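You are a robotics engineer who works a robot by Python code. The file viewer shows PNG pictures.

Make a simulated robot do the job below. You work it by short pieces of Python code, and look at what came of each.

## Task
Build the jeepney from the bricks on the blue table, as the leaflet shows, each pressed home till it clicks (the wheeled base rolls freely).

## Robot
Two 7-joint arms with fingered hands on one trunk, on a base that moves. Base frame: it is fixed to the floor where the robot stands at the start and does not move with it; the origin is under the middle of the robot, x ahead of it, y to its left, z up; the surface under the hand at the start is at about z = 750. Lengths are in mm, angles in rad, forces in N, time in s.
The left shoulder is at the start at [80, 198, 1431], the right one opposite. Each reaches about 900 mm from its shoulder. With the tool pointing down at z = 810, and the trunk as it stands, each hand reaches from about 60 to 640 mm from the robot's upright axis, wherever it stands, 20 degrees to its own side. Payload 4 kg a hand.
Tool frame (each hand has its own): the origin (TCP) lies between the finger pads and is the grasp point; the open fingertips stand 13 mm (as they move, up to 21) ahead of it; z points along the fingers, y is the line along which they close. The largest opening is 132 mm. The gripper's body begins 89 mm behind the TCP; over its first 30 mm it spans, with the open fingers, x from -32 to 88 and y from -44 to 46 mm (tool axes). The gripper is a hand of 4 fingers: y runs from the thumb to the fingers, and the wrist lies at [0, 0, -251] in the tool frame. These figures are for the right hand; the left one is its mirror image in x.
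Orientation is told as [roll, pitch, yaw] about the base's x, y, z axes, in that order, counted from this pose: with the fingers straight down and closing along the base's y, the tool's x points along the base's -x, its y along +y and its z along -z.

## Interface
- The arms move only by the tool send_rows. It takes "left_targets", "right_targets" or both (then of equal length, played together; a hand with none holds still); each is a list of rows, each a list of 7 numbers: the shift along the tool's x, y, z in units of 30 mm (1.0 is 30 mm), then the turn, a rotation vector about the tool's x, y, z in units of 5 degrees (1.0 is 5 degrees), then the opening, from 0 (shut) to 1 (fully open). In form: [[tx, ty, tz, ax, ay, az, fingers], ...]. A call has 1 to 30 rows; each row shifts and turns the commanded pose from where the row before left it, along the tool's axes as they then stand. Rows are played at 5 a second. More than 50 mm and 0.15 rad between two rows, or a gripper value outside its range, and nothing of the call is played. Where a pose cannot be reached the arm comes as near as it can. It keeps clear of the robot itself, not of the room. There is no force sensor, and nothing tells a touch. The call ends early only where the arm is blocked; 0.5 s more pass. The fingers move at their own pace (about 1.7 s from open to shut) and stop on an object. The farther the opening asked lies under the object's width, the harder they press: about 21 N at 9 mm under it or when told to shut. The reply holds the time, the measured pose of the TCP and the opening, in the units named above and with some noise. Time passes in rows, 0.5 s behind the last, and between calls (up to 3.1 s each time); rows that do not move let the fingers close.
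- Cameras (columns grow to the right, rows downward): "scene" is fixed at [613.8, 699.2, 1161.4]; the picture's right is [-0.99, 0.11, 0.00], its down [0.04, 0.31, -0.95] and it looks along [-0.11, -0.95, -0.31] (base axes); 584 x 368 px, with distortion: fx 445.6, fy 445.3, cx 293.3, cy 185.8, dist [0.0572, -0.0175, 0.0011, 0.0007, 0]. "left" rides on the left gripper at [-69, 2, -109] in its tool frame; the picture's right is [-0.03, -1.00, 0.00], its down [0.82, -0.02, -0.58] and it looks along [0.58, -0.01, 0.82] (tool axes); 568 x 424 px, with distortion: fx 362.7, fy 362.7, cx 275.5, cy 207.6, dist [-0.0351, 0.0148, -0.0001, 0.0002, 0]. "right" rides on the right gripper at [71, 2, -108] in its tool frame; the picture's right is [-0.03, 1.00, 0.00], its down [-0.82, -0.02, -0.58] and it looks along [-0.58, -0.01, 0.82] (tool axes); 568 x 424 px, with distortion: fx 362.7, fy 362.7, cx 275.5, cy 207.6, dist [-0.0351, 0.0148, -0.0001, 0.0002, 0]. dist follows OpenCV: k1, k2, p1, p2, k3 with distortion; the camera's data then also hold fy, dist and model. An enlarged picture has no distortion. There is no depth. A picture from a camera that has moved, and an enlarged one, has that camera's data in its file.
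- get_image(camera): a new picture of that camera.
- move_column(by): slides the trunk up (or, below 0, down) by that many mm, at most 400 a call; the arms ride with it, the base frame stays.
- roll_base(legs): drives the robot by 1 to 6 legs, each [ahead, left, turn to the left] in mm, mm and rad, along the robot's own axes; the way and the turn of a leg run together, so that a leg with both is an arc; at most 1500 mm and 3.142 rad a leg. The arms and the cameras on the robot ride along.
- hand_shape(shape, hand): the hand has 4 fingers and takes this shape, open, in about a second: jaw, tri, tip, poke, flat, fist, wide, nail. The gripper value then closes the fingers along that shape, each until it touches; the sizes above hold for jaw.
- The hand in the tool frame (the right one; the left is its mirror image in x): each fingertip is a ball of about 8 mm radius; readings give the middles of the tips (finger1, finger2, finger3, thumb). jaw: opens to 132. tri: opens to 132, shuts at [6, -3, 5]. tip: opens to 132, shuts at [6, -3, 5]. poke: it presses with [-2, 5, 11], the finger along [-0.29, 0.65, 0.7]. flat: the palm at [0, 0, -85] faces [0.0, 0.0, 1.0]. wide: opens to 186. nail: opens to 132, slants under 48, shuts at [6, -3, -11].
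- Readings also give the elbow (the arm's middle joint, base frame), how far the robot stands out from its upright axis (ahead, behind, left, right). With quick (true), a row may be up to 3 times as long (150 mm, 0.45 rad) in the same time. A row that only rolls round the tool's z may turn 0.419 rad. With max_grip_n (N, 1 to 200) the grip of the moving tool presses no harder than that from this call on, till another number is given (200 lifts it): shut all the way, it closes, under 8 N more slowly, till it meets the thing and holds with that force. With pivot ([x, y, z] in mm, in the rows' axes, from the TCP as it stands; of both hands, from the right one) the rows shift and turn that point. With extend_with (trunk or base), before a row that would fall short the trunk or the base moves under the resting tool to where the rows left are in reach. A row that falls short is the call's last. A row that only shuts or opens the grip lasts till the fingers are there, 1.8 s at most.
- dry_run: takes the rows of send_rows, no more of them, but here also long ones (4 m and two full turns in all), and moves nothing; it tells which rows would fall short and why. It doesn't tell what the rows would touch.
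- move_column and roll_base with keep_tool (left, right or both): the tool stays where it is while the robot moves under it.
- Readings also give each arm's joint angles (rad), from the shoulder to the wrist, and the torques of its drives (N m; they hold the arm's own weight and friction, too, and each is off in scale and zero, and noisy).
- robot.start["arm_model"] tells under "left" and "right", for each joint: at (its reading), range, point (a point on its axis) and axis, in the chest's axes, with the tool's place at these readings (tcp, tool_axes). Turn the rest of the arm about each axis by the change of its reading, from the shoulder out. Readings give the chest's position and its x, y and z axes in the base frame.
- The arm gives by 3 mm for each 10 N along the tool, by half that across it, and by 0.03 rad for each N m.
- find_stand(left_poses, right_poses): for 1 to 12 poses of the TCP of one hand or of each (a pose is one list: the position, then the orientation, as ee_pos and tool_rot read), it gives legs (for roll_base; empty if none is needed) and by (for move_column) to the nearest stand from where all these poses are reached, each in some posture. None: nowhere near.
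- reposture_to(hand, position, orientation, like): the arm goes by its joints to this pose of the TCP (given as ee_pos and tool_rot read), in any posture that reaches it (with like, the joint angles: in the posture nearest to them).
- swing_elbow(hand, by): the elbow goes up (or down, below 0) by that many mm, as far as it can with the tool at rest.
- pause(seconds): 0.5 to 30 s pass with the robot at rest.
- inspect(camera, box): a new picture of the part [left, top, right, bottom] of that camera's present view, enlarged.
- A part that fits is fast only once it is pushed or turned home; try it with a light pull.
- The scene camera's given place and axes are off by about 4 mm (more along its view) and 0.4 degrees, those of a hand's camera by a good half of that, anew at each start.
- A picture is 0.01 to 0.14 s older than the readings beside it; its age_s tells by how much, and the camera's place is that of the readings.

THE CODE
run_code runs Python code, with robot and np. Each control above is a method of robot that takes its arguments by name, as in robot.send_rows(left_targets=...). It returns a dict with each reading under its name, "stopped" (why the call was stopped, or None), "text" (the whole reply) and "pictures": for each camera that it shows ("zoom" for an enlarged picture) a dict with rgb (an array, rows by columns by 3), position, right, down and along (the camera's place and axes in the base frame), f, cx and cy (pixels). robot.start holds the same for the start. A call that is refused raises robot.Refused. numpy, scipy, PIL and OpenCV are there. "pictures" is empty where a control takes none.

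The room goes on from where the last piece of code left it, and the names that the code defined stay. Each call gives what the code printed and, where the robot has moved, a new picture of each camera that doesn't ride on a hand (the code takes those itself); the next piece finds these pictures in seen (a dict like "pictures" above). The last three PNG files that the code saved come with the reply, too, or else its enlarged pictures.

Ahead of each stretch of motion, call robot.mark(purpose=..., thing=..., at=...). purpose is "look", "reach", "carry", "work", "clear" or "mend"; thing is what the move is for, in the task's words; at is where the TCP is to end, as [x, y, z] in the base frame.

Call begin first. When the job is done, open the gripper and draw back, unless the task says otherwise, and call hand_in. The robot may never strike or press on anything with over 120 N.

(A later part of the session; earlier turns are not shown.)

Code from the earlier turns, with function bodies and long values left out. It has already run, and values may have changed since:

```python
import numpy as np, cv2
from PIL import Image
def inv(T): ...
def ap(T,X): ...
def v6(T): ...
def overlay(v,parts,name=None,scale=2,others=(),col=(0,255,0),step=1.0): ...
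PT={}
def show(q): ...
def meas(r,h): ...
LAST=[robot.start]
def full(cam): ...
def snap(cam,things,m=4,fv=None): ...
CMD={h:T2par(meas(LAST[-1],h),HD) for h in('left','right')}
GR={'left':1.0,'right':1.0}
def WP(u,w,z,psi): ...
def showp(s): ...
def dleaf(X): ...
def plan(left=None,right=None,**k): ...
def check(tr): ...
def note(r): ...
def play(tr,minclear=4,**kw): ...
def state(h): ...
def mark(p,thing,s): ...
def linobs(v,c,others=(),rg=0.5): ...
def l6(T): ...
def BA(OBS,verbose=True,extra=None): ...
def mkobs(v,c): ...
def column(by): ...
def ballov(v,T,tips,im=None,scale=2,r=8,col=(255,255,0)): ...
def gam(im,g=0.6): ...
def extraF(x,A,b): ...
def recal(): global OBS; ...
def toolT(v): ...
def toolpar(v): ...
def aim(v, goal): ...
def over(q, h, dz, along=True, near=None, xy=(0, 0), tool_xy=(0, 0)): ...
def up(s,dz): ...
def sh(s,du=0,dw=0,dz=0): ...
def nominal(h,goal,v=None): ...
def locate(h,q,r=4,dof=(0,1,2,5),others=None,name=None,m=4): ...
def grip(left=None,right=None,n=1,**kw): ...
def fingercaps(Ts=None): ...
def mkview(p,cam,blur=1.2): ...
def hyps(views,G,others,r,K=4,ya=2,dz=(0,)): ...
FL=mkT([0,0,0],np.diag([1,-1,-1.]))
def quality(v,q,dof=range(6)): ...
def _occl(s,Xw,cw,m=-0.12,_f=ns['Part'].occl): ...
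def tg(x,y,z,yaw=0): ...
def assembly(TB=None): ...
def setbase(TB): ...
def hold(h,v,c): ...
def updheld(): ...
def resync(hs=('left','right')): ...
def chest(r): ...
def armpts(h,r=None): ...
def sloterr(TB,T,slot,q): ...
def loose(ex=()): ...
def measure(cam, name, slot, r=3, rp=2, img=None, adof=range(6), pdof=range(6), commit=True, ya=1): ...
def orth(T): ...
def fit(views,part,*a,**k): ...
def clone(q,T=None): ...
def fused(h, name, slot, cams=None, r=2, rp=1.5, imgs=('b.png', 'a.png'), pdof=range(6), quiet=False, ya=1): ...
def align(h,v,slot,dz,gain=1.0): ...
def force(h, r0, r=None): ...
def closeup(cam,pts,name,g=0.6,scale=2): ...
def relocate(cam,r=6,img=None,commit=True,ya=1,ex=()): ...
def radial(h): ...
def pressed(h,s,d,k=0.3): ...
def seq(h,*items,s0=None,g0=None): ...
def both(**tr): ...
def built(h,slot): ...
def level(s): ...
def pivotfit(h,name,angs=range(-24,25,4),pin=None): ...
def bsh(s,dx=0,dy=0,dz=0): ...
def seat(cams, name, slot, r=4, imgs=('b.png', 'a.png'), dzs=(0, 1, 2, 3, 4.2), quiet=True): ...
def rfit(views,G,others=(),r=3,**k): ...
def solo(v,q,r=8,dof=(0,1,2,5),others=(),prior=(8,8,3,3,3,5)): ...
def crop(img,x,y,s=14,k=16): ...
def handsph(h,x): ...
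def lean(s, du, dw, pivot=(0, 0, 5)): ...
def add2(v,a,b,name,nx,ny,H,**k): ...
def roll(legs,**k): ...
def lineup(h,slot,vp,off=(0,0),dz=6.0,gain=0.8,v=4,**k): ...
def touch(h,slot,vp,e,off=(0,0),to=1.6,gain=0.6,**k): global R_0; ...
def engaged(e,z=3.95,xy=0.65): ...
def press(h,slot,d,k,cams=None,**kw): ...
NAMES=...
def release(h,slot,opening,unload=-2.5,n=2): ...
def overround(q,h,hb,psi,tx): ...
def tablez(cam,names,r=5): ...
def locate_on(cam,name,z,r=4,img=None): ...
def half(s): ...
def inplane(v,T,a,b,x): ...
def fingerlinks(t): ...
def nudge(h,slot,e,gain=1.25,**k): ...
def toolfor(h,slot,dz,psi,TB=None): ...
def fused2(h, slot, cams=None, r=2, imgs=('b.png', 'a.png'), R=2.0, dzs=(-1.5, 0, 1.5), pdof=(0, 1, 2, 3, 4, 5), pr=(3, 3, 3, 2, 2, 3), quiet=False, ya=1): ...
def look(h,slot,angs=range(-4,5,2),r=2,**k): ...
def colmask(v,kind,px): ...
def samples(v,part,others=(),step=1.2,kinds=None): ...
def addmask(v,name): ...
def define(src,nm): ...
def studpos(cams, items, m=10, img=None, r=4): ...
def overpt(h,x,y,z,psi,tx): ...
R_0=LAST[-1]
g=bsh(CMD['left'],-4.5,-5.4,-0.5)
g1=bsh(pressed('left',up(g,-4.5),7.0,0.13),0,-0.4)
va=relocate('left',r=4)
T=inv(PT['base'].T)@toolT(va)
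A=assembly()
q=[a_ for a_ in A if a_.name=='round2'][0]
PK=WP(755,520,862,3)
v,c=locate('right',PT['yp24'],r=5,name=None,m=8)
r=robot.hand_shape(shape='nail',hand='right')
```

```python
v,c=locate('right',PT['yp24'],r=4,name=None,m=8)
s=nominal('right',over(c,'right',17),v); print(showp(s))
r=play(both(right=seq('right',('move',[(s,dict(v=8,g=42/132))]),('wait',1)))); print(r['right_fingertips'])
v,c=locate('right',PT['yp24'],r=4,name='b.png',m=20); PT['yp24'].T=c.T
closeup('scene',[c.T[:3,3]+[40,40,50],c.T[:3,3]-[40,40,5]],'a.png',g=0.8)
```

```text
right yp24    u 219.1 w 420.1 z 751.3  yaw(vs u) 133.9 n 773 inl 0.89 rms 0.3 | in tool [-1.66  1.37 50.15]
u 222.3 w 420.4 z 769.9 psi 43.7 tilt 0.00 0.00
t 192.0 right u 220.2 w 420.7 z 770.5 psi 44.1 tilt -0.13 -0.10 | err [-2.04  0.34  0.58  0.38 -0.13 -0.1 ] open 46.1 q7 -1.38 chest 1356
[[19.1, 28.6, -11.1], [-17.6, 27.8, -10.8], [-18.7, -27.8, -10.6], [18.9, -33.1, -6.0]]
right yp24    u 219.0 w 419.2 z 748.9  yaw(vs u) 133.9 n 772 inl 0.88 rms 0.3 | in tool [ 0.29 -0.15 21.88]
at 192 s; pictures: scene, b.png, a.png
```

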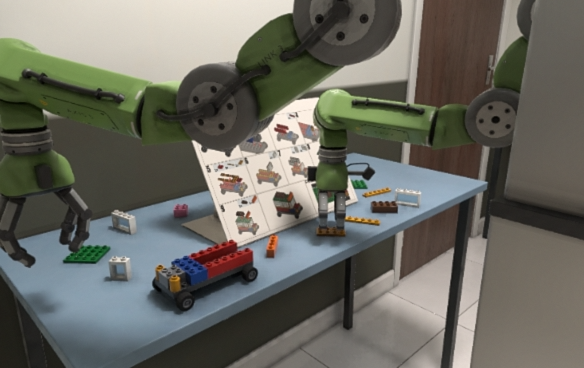

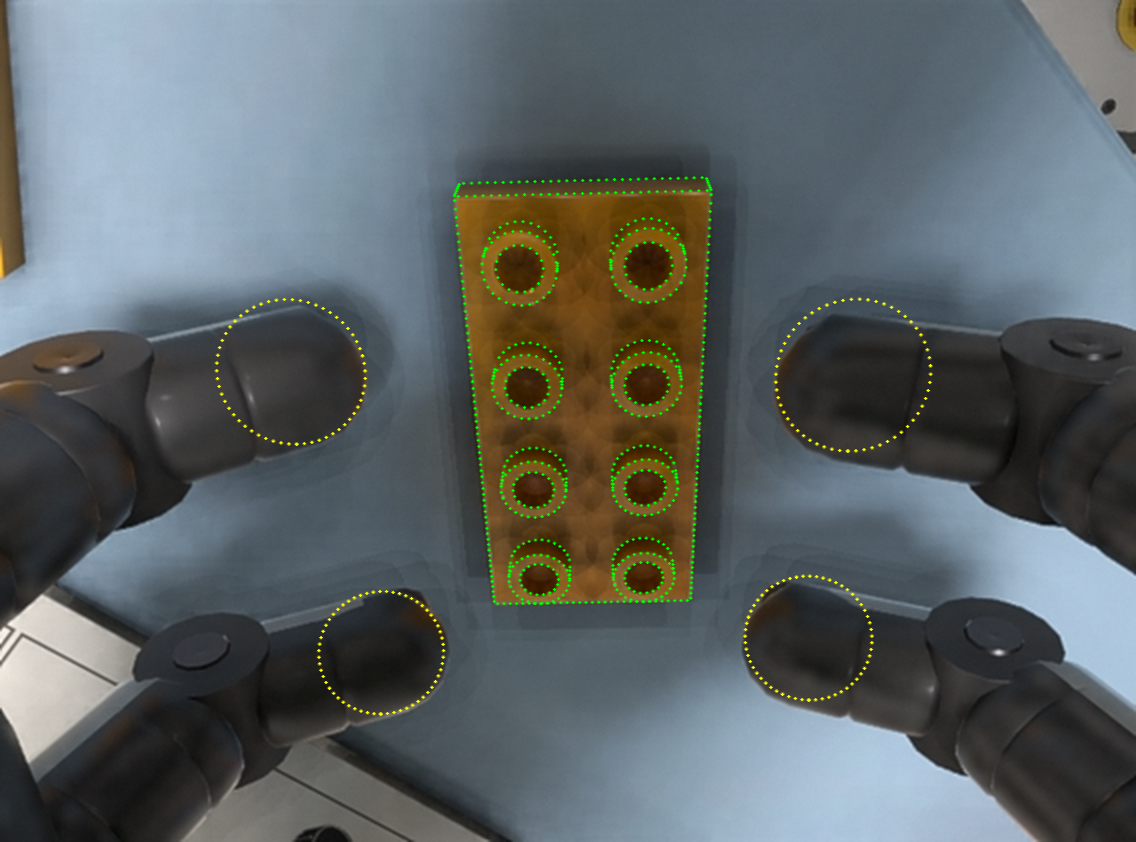

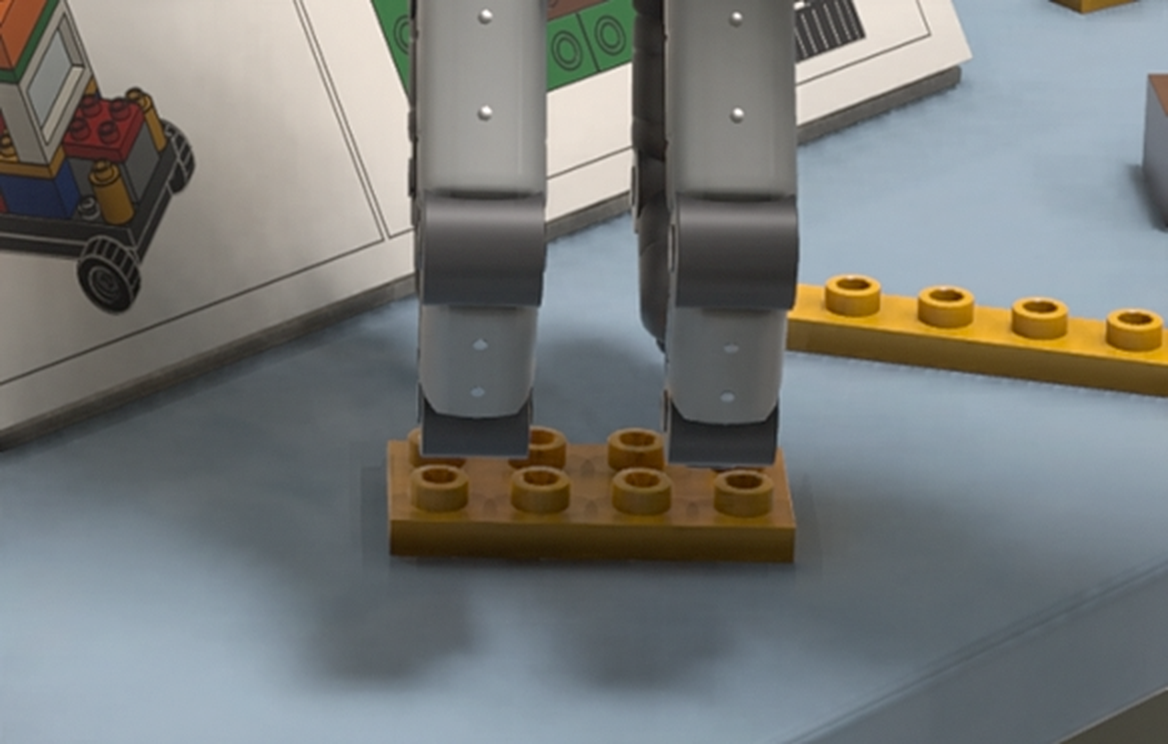

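```python
T=toolT(v); Ti=inv(T)
def toolray(v,px,py,scale=2):
    o,d=v.ray((px+0.5)/scale-0.5,(py+0.5)/scale-0.5); Ti=inv(toolT(v)); return ap(Ti,o),Ti[:3,:3]@d
for (px,py),t in zip([(1087,345),(995,635),(201,650),(68,356)],LAST[-1]['right_fingertips']):
    o,d=toolray(v,px,py)
    for dx in(9,10,11):
        X=o+d*((t[0]+dx)-o[0])/d[0]; e=X-t; print(t,dx,X,'len %.1f slant %.1f'%(np.hypot(e[1],e[2]),np.degrees(np.arctan2(abs(e[1]),-e[2]))))
fv=full('left'); print(fv.proj(np.array([T[:3,3]])))
print(LAST[-1]['text'][:1500])
```

```text
[19.1, 28.6, -11.1] 9 [ 28.1   45.23 -25.46] len 22.0 slant 49.2
[19.1, 28.6, -11.1] 10 [ 29.1   43.97 -27.78] len 22.7 slant 42.7
[19.1, 28.6, -11.1] 11 [ 30.1   42.71 -30.11] len 23.7 slant 36.6
[-17.6, 27.8, -10.8] 9 [ -8.6   46.25 -21.83] len 21.5 slant 59.1
[-17.6, 27.8, -10.8] 10 [ -7.6   45.62 -23.01] len 21.6 slant 55.6
[-17.6, 27.8, -10.8] 11 [ -6.6   44.99 -24.2 ] len 21.8 slant 52.1
[-18.7, -27.8, -10.6] 9 [ -9.7  -46.19 -20.16] len 20.7 slant 62.5
[-18.7, -27.8, -10.6] 10 [ -8.7  -45.54 -21.35] len 20.7 slant 58.8
[-18.7, -27.8, -10.6] 11 [ -7.7  -44.89 -22.54] len 20.8 slant 55.1
[18.9, -33.1, -6.0] 9 [ 27.9  -48.7  -21.44] len 21.9 slant 45.3
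[18.9, -33.1, -6.0] 10 [ 28.9  -47.28 -23.86] len 22.8 slant 38.4
[18.9, -33.1, -6.0] 11 [ 29.9  -45.86 -26.29] len 24.0 slant 32.2
[[987.91 277.27]]
clock: 192.0
left_ee_pos: [914.8, 43.4, 862.5]
left_tool_rot: [0.003, 0.001, -0.875]
left_gripper_width: 45.2
left_shape: tip
left_fingertips: [[-18.6, 29.7, 6.1], [17.4, 30.8, 4.5], [18.5, -30.0, 4.6], [-19.3, -30.3, 5.2]]
left_joint angles: [0.529, 0.002, 0.754, 1.011, 2.361, 2.204, -2.831]
left_joint torques: [0.56, 12.59, 11.45, 5.49, 0.03, 0.04, -0.11]
left_elbow: [632.1, 159.5, 1091.1]
right_ee_pos: [429.5, -202.5, 770.5]
right_tool_rot: [-0.002, -0.002, -0.153]
right_gripper_width: 46.1
right_shape: nail
right_fingertips: [[19.1, 28.6, -11.1], [-17.6, 27.8, -10.8], [-18.7, -27.8, -10.6], [18.9, -33.1, -6.0]]
right_joint angles: [-0.293, -0.386, 0.508, 1.515, 0.66, -1.998, -1.384]
right_joint torques: [0.54, 5.59, 9.45, 7.92, -0.19, 0.01, 0.04]
right_elbow: [179.4, -23.1, 1037.0]
right joints allow a turn about the tool's z of: [4.363, -1.571]
trunk travel left (down, up): [-769.0, 71.0]
robot x, y, heading: [296.4, 160.0, -0.92]
stands out: [563.0, 275.0, 491.0, 282.0]
chest position: [297.1, 157.3, 1356.5]
chest axes: [[0.6049, -0.7963, -0.0016], [0.7963, 0.6049, -0.0007], [0.0015, -0.0009, 1.0]]
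at 192 s; pictures: none, as the robot has not moved
```

```python
T=toolT(full('right')); tps=LAST[-1]['right_fingertips']; ims=[]; VV=[]
for t in tps:
    vv=snap('right',[ap(T,np.array([np.array(t)+[14,12,14],np.array(t)-[10,12,6]]))]); VV.append(vv); ims.append(gam(vv.rgb,0.55))
Image.fromarray(np.vstack([np.hstack([ims[3],ims[0]]),np.hstack([ims[2],ims[1]])])).save('a.png'); print(ims[0].shape)
```

```text
(421, 568, 3)
at 192 s; pictures: a.png
```

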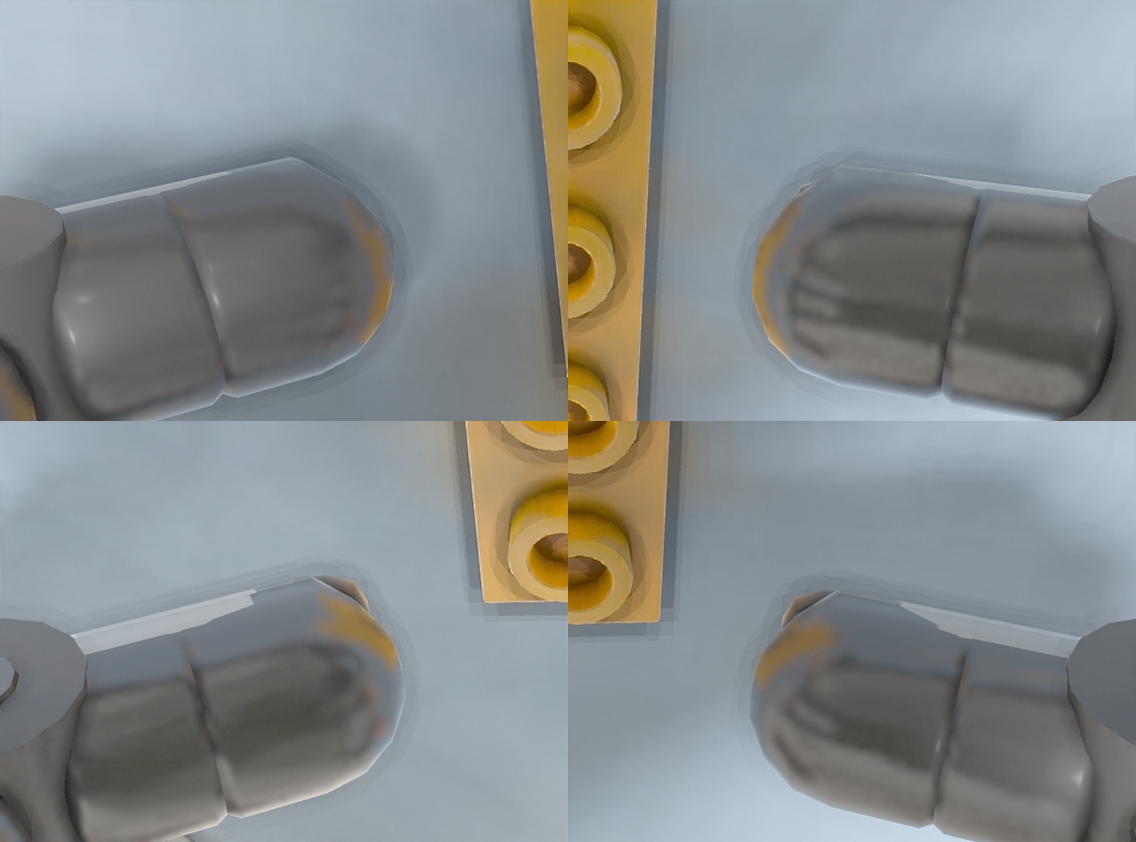

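```python
for k_,pts_ in((2,[(355,158),(369,182)]),(1,[(232,175),(215,199)])):
    t=np.array(tps[k_])
    for px,py in pts_:
        o,d=toolray(VV[k_],px,py,1)
        print(k_,[(dx,np.round((o+d*((t[0]+dx)-o[0])/d[0]-t)[1:],1).tolist()) for dx in(4,5,6,7,8)])
# nail edges of the near side in the scene picture
c=PT['yp24']; vs_=snap('scene',[np.array([c.T[:3,3]+[40,40,50],c.T[:3,3]-[40,40,5]])]); cs,s=solo(vs_,c,r=5,others=PT.values()); print(show(cs),s['inl'])
o_=vs_.T[:3,3]; d_=cs.T[:3,3]-o_; cs.T[:3,3]=o_+d_*(748.2-o_[2])/d_[2]; fit([vs_],cs,dof=(0,1,5))
Tt=cs.T@inv(inv(toolT(v))@c.T); Ti=inv(Tt)
for (px,py) in[(422,453),(528,457),(670,462),(775,465)]:
    o,d=vs_.ray((px+.5)/2-.5,(py+.5)/2-.5); o=ap(Ti,o); d=Ti[:3,:3]@d
    print((px,py),[np.round(o+d*(y-o[1])/d[1],1).tolist() for y in(np.sign(o[1])*np.array([22,25,28]))])
```

```text
2 [(4, [4.7, 7.8]), (5, [5.0, 6.5]), (6, [5.3, 5.2]), (7, [5.7, 3.8]), (8, [6.0, 2.5])]
2 [(4, [6.2, 4.8]), (5, [6.5, 3.5]), (6, [6.8, 2.2]), (7, [7.1, 0.9]), (8, [7.4, -0.4])]
1 [(4, [-4.0, 6.0]), (5, [-4.3, 4.7]), (6, [-4.6, 3.4]), (7, [-4.9, 2.0]), (8, [-5.2, 0.7])]
1 [(4, [-5.7, 3.1]), (5, [-6.0, 1.8]), (6, [-6.3, 0.5]), (7, [-6.6, -0.8]), (8, [-6.8, -2.1])]
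yp24    u 221.4 w 418.9 z 748.7  yaw(vs u) 134.1 0.69
(422, 453) [[-27.0, 22.0, 1.3], [-27.1, 25.0, -0.0], [-27.2, 28.0, -1.3]]
(528, 457) [[-10.5, 22.0, 1.7], [-10.6, 25.0, 0.3], [-10.8, 28.0, -1.0]]
(670, 462) [[11.6, 22.0, 2.1], [11.4, 25.0, 0.8], [11.1, 28.0, -0.5]]
(775, 465) [[27.9, 22.0, 2.3], [27.6, 25.0, 1.0], [27.3, 28.0, -0.4]]
at 192 s; pictures: 868_zoom.png
```

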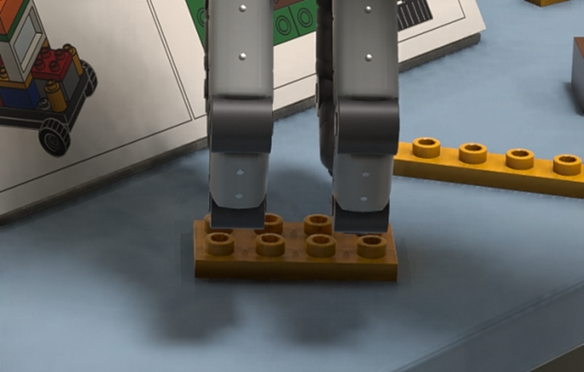

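```python
T=meas(LAST[-1],'right'); v1=snap('scene',[ap(T,np.array([[30,28,5],[-30,28,-25.]]))])
T=meas(LAST[-1],'left'); tl_=np.array(LAST[-1]['left_fingertips']); ims=[gam(v1.rgb,0.6)]; VL=[]
for k_ in(1,2,3):
    vv=snap('scene',[ap(T,np.array([tl_[k_]+[10,10,10],tl_[k_]-[10,10,12]]))]); VL.append(vv); ims.append(gam(vv.rgb,0.6))
hh=min(i.shape[0] for i in ims); ww=min(i.shape[1] for i in ims); ims=[i[:hh,:ww] for i in ims]
Image.fromarray(np.vstack([np.hstack(ims[:2]),np.hstack(ims[2:])])).save('a.png'); print(hh,ww)
```

```text
372 584
at 192 s; pictures: a.png
```

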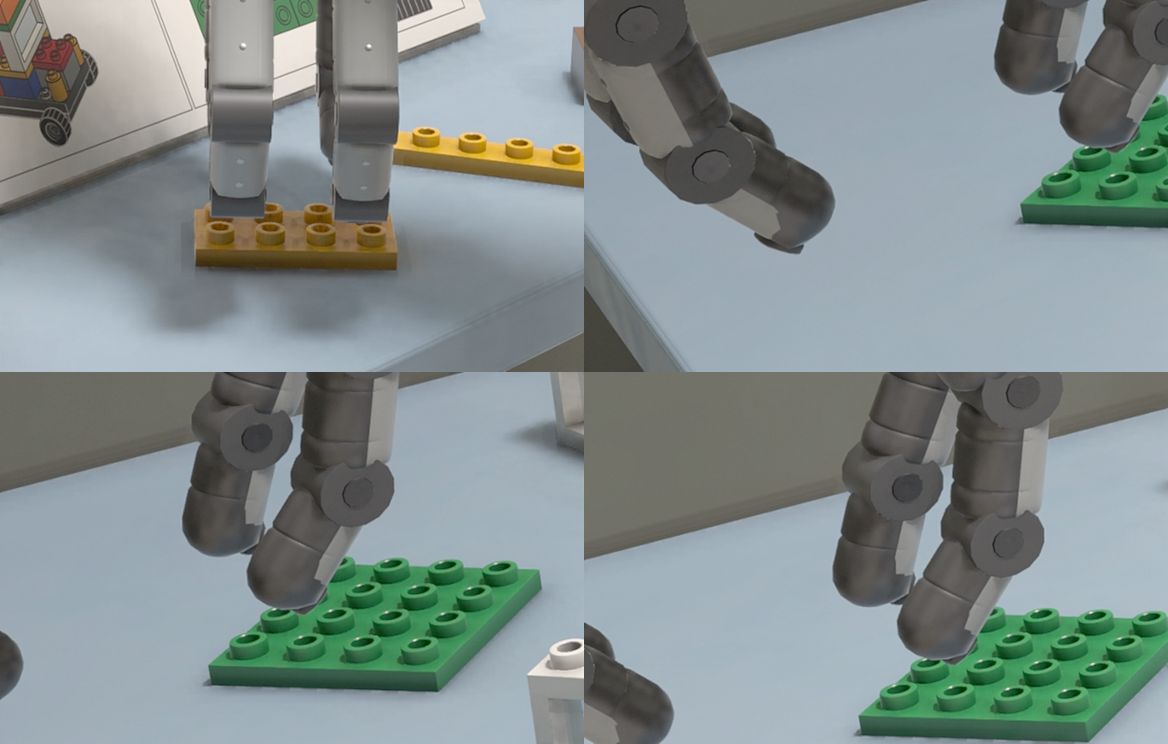

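```python
R_0=LAST[-1]
v,c=locate('right',PT['yp24'],r=3,m=8)
s=nominal('right',over(c,'right',9.0-16-1.0),v); print(showp(s))
r=play(plan(right=[(up(s,6),dict(v=7,g=39/132,r=3)),(s,dict(v=3))])); print(r['right_fingertips'],force('right',R_0))
v,c=locate('right',PT['yp24'],r=4,name='b.png',m=20); PT['yp24'].T=c.T
closeup('scene',[c.T[:3,3]+[40,40,50],c.T[:3,3]-[40,40,5]],'a.png',g=0.8)
```

```text
right yp24    u 219.1 w 419.2 z 748.8  yaw(vs u) 133.9 n 772 inl 0.88 rms 0.33 | in tool [ 0.23 -0.13 21.92]
u 222.0 w 420.4 z 745.0 psi 43.5 tilt 0.00 0.00
t 193.5 right u 221.4 w 421.8 z 747.1 psi 43.6 tilt -0.07 -0.10 | err [-0.67  1.45  2.09  0.16 -0.07 -0.1 ] open 40.4 q7 -1.43 chest 1357
[[17.6, 27.5, -10.8], [-17.1, 26.7, -11.0], [-17.7, -27.4, -11.6], [18.6, -28.4, -11.4]] [-0.62 -1.83  4.8 ]
right yp24    u 217.4 w 418.8 z 750.6  yaw(vs u) 133.9 n 765 inl 0.84 rms 0.35 | in tool [ 0.45  0.07 -1.58]
at 194 s; pictures: scene, b.png, a.png
```

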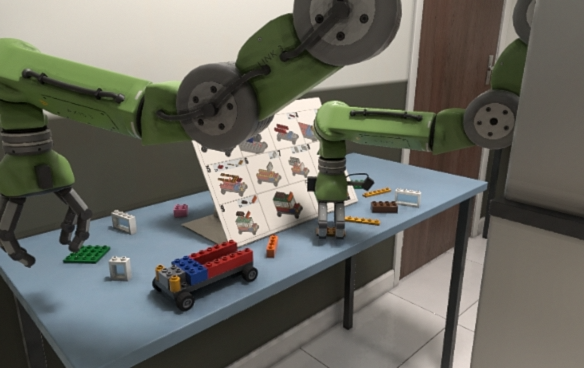

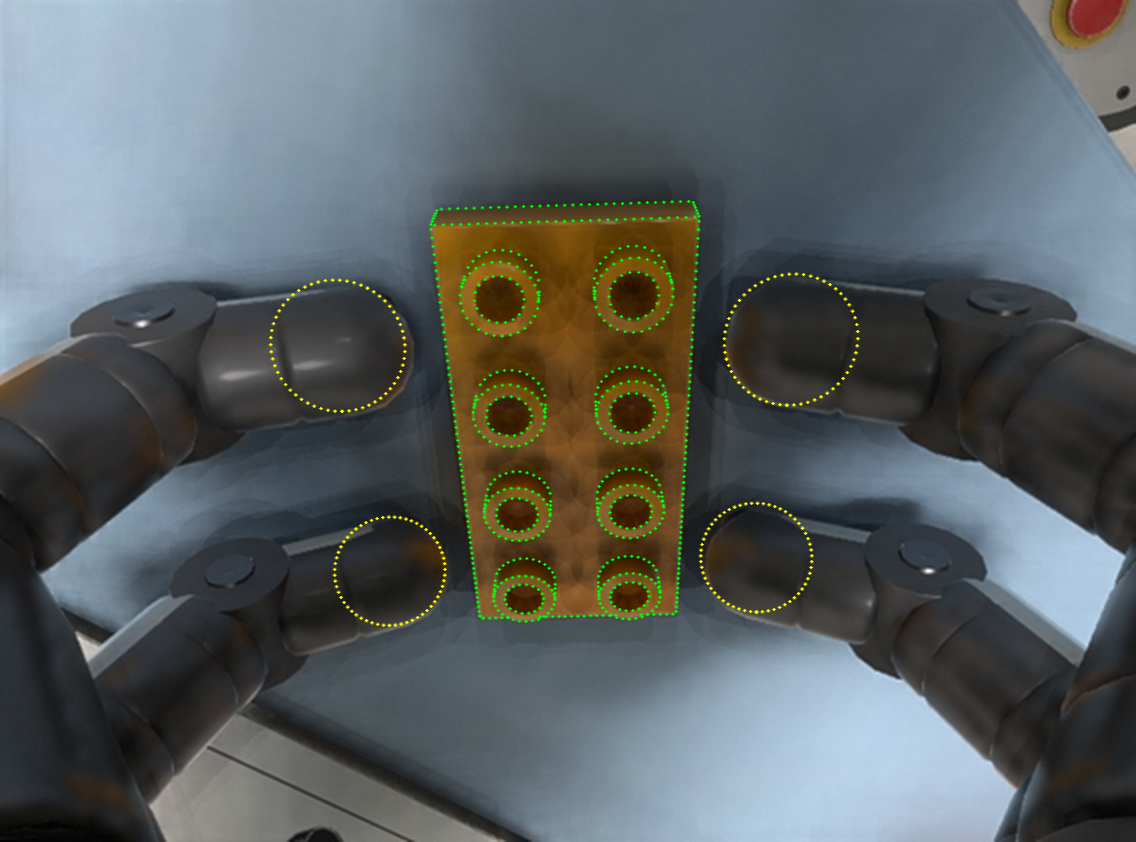

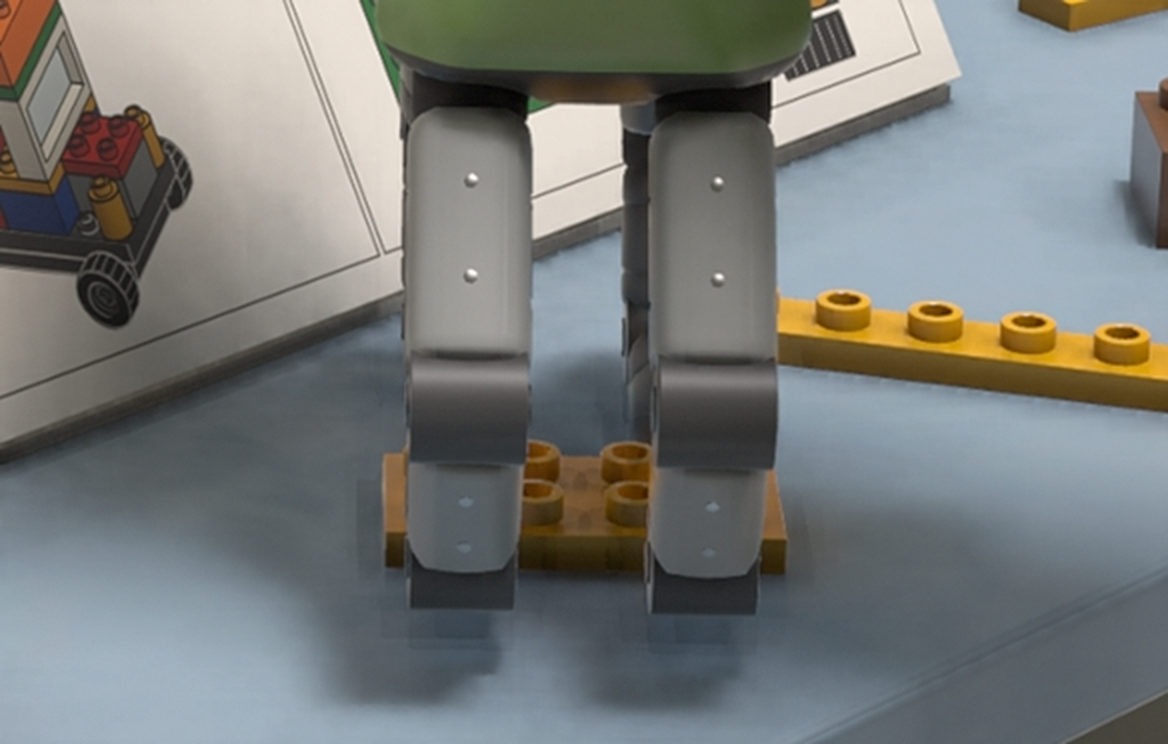

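```python
r=grip(right=0,n=3,max_grip_n=5); print(r['right_fingertips'],force('right',R_0))
v,c=locate('right',PT['yp24'],r=3,name='b.png',m=20,dof=range(6)); PT['yp24'].T=c.T; print(v6(inv(toolT(v))@c.T@FL))
closeup('scene',[c.T[:3,3]+[40,40,50],c.T[:3,3]-[40,40,5]],'a.png',g=0.8)
```

```text
t 194.6 right u 221.4 w 422.5 z 746.7 psi 43.6 tilt -0.20 -0.14 | err [-0.65  2.09  1.69  0.1  -0.2  -0.14] open 29.2 q7 -1.43 chest 1356
[[18.0, 21.5, -11.5], [-19.0, 22.3, -10.7], [-17.9, -21.2, -11.0], [18.7, -22.5, -10.7]] [-0.53  0.72  2.38]
right yp24    u 217.3 w 419.4 z 750.2  yaw(vs u) 135.0 n 765 inl 0.76 rms 0.41 | in tool [ 0.62 -0.14 -1.68]
[ 0.62 -0.14 -1.68 -0.02 -0.04 -1.44]
at 195 s; pictures: scene, b.png, a.png
```

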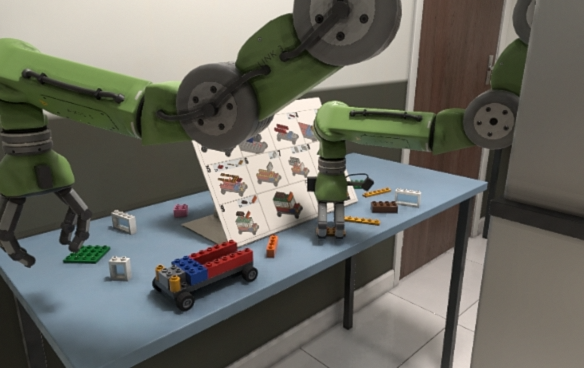

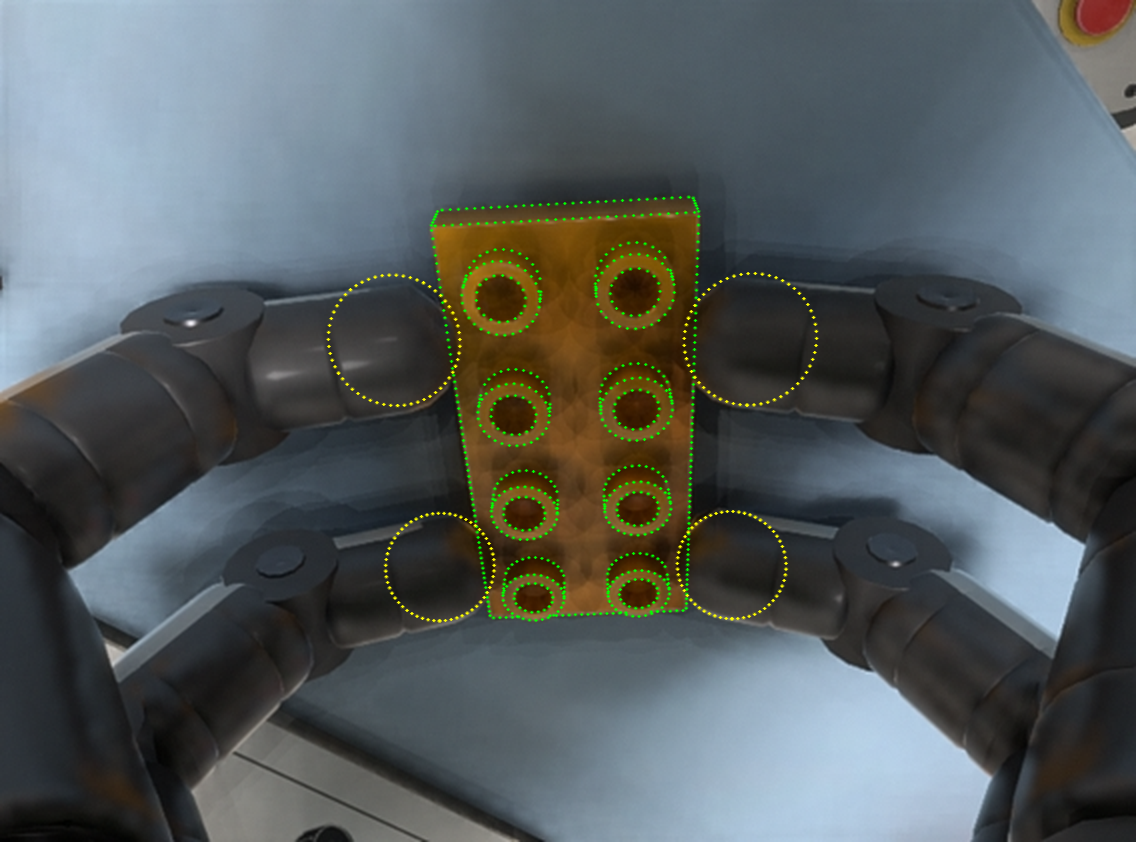

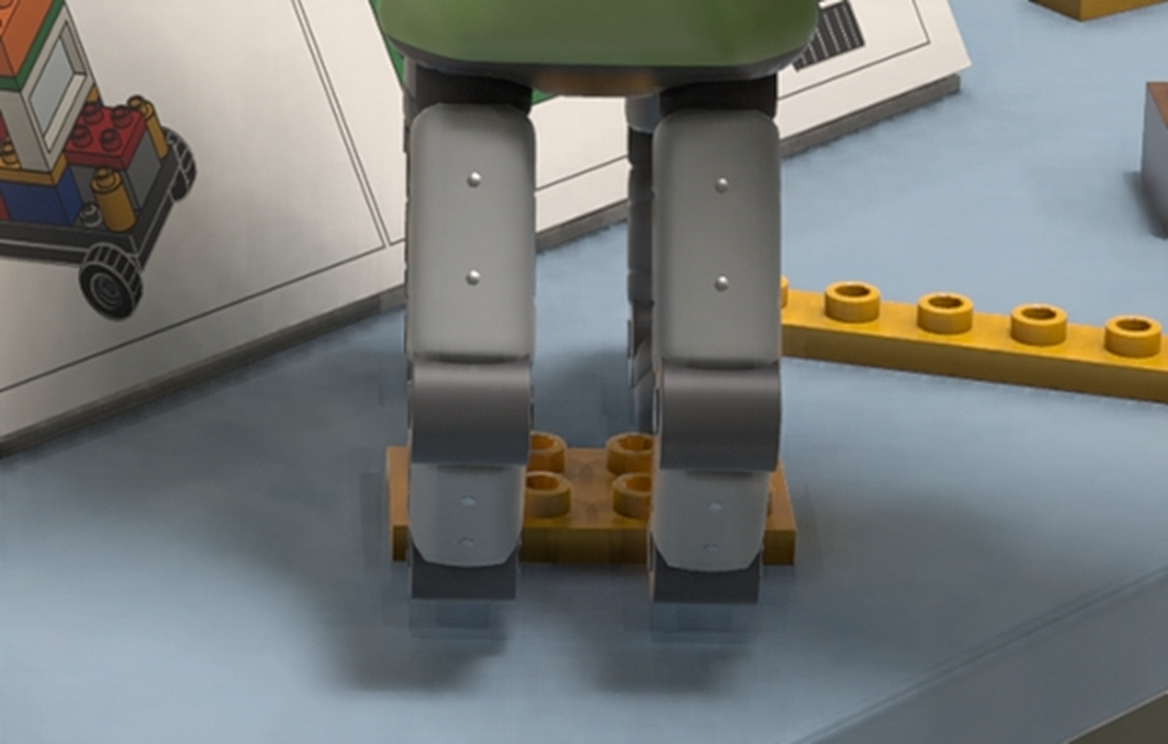

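```python
hold('right',v,c)
mark('carry',NAMES['yp24'],toolfor('right','yp24',0,0))
r=play(plan(right=[(up(CMD['right'],16),dict(v=6))])); print(r['right_fingertips'])
updheld(); v,c=locate('right',PT['yp24'],r=3,name='b.png',m=20,dof=range(6)); print(v6(inv(toolT(v))@c.T@FL))
closeup('scene',[c.T[:3,3]+[40,40,50],c.T[:3,3]-[40,40,25]],'a.png',g=0.8)
```

```text
t 196.1 right u 221.3 w 419.9 z 762.8 psi 43.7 tilt -0.07 -0.05 | err [-0.72 -0.47  1.79  0.22 -0.07 -0.05] open 27.9 q7 -1.40 chest 1356
[[18.4, 19.3, -12.1], [-18.2, 20.6, -10.9], [-19.0, -20.4, -12.1], [19.0, -21.6, -11.7]]
right yp24    u 217.6 w 419.4 z 761.0  yaw(vs u) 135.3 n 766 inl 0.69 rms 0.45 | in tool [ 0.69 -0.39  2.09]
[ 0.69 -0.39  2.09  0.64 -0.15 -1.64]
at 196 s; pictures: scene, b.png, a.png
```

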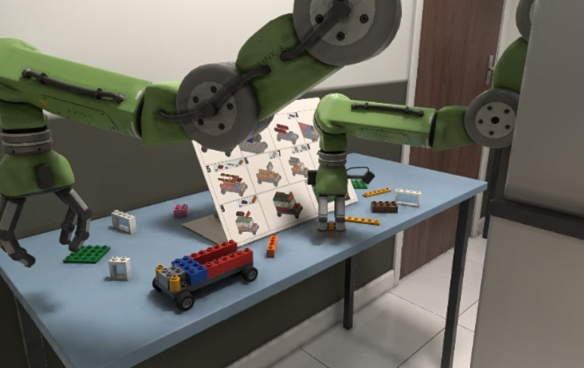

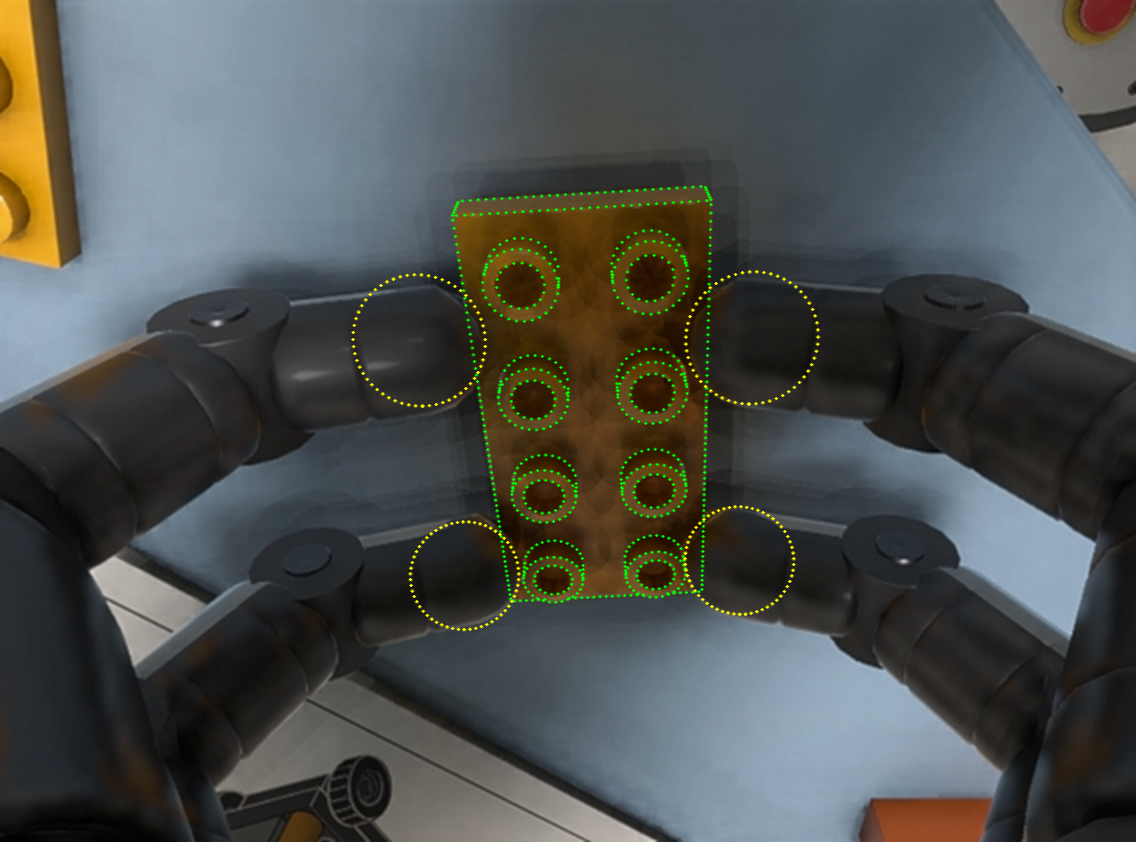

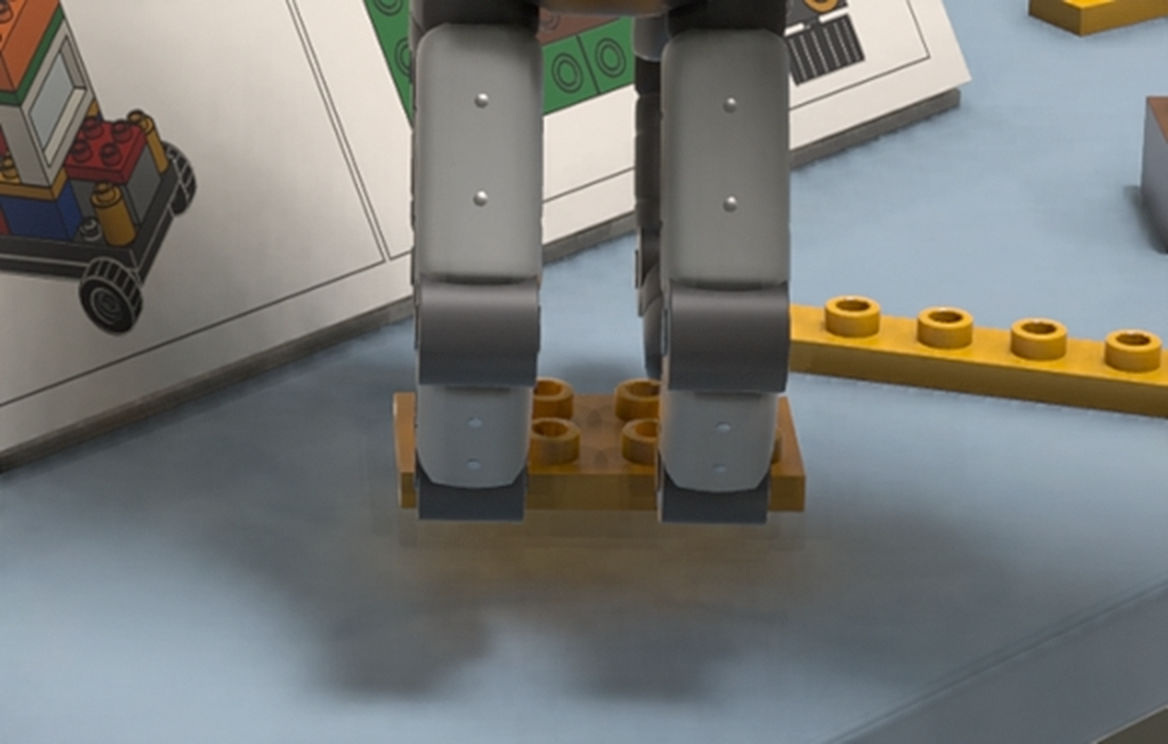

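```python
fingerlinks0=fingerlinks
def fingerlinks(t):
    t=np.array(t,float)
    if t[2]>-4: return fingerlinks0(t)
    s=np.sign(t[1]) or 1; y=abs(t[1]); al=np.radians(np.interp(y,[8,20,30],[70,64,60])); d=t+21.5*np.array([0,s*np.sin(al),-np.cos(al)])
    m=np.array([t[0],s*np.interp(y,[8,20,30],[44,52,57]),-45.]); b=np.array([t[0],s*32,-85.]); return t,d,m,b
hold('right',v,c); relocate('scene')
hov=level(toolfor('right','yp24',13,0)); print(showp(hov))
tr=plan(right=[(sh(CMD['right'],25,5,62),dict(v=18,r=35)),(sh(hov,-60,0,17),dict(v=30,r=40)),(hov,dict(v=14))],ramp=3); check(tr)
r=play(tr); print(r['right_fingertips'])
vp,e=look('right','yp24',r=5)
```

```text
scene: assembly q 0.79 n 2744  u 546.6 w 421.9 z 771.1 yaw -0.59 tilt [-0.21 -0.06]
u 578.9 w 422.8 z 815.0 psi -2.2 tilt 0.00 0.00
right 20 rows; clearance leaflet/other hand (np.float64(43.3), np.float64(84.4))
every row is in reach
right fingertips at the last pose, as now bent (base frame): [[722.0, 39.0, 828.0], [743.0, 10.0, 827.0], [710.0, -14.0, 828.0], [687.0, 16.0, 828.0]]
t 200.5 right u 580.2 w 422.5 z 816.0 psi -2.3 tilt -0.04 0.25 | err [ 1.28 -0.24  0.99 -0.08 -0.04  0.25] open 27.3 q7 0.03 chest 1358
[[18.4, 19.3, -12.1], [-17.9, 20.3, -11.7], [-19.0, -20.4, -12.1], [19.0, -21.6, -11.7]]
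   right: assembly q 0.72 n 2511  u 543.5 w 421.7 z 771.3 yaw -0.83 tilt [0.02 0.11]
   scene: assembly q 0.74 n 3765  u 546.5 w 421.9 z 771.1 yaw -0.65 tilt [ 0.17 -0.04]
yp24 vs yp24: dxyz [ 1.12  3.34 14.79] rot [-0.23  0.28  0.17] q 0.69 | others [(0.69, [1.1, 3.3, 14.8]), (0.69, [1.1, 3.3, 14.8])]
      in tool [ 0.93 -0.41  1.53  0.17 -0.18 -1.61]
at 201 s; pictures: scene, b.png, a.png
```

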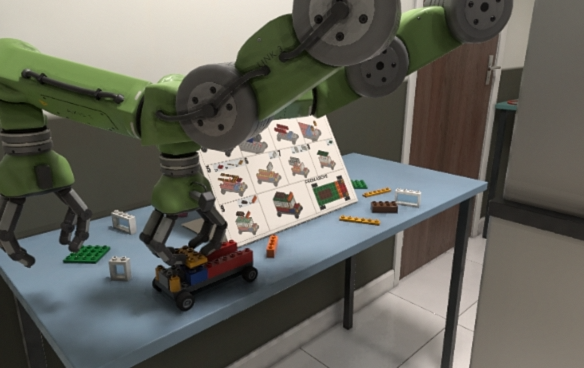

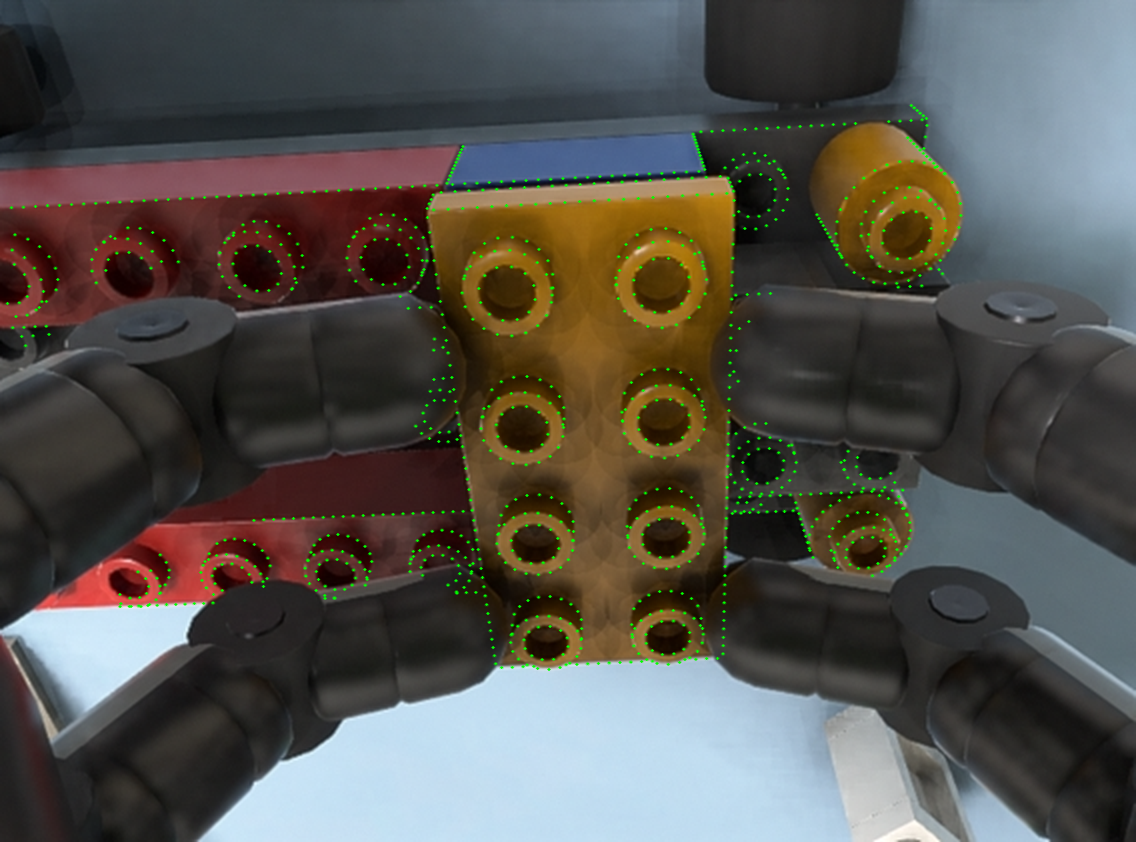

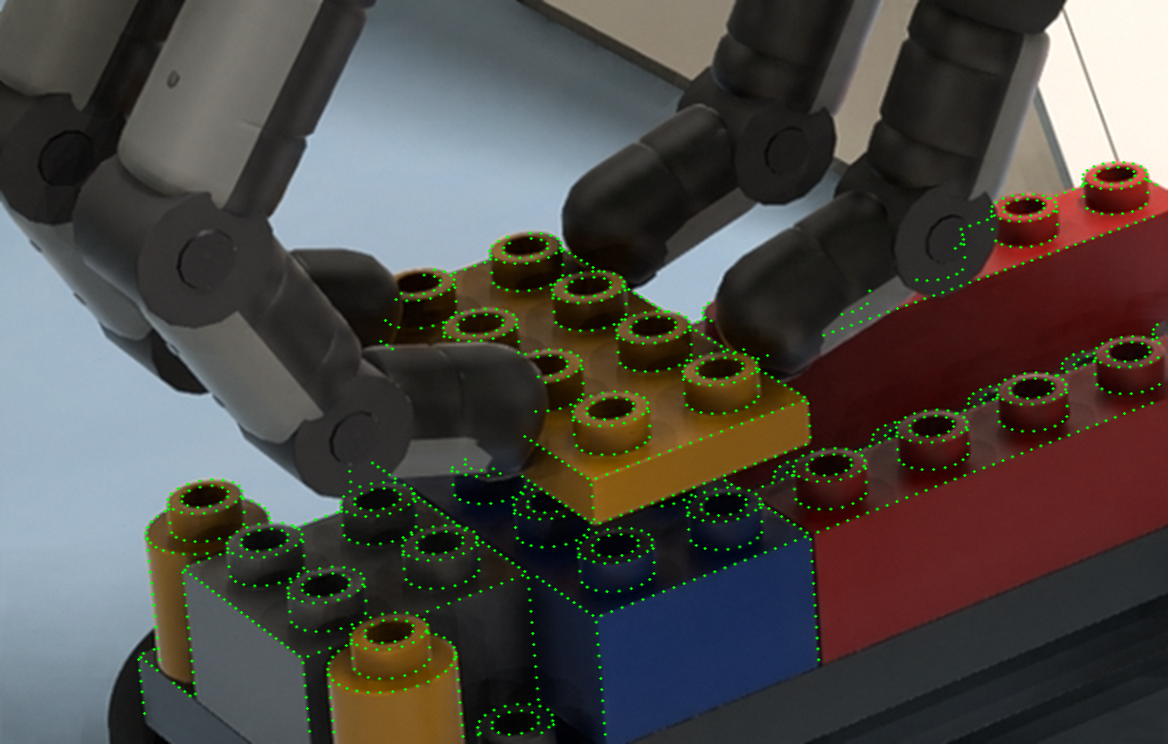

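```python
vp,e=lineup('right','yp24',vp,dz=6.0,gain=0.8,v=4)
```

```text
t 201.9 right u 578.4 w 424.5 z 807.1 psi -2.1 tilt 0.29 -0.22 | err [ 0.75 -1.62  0.88  0.26  0.01 -0.14] open 27.3 q7 0.00 chest 1358
   right: assembly q 0.70 n 2203  u 543.6 w 423.1 z 772.0 yaw -0.86 tilt [0.1  0.25]
   scene: assembly q 0.72 n 3222  u 546.5 w 422.1 z 771.0 yaw -0.65 tilt [ 0.14 -0.05]
yp24 vs yp24: dxyz [0.24 0.6  5.65] rot [-0.2  -0.18  0.22] q 0.72 | others [(0.72, [0.3, 0.6, 5.7]), (0.72, [0.2, 0.6, 5.6])]
      in tool [ 0.86 -0.47  1.76  0.32 -0.15 -1.54]
at 202 s; pictures: scene, b.png, a.png
```

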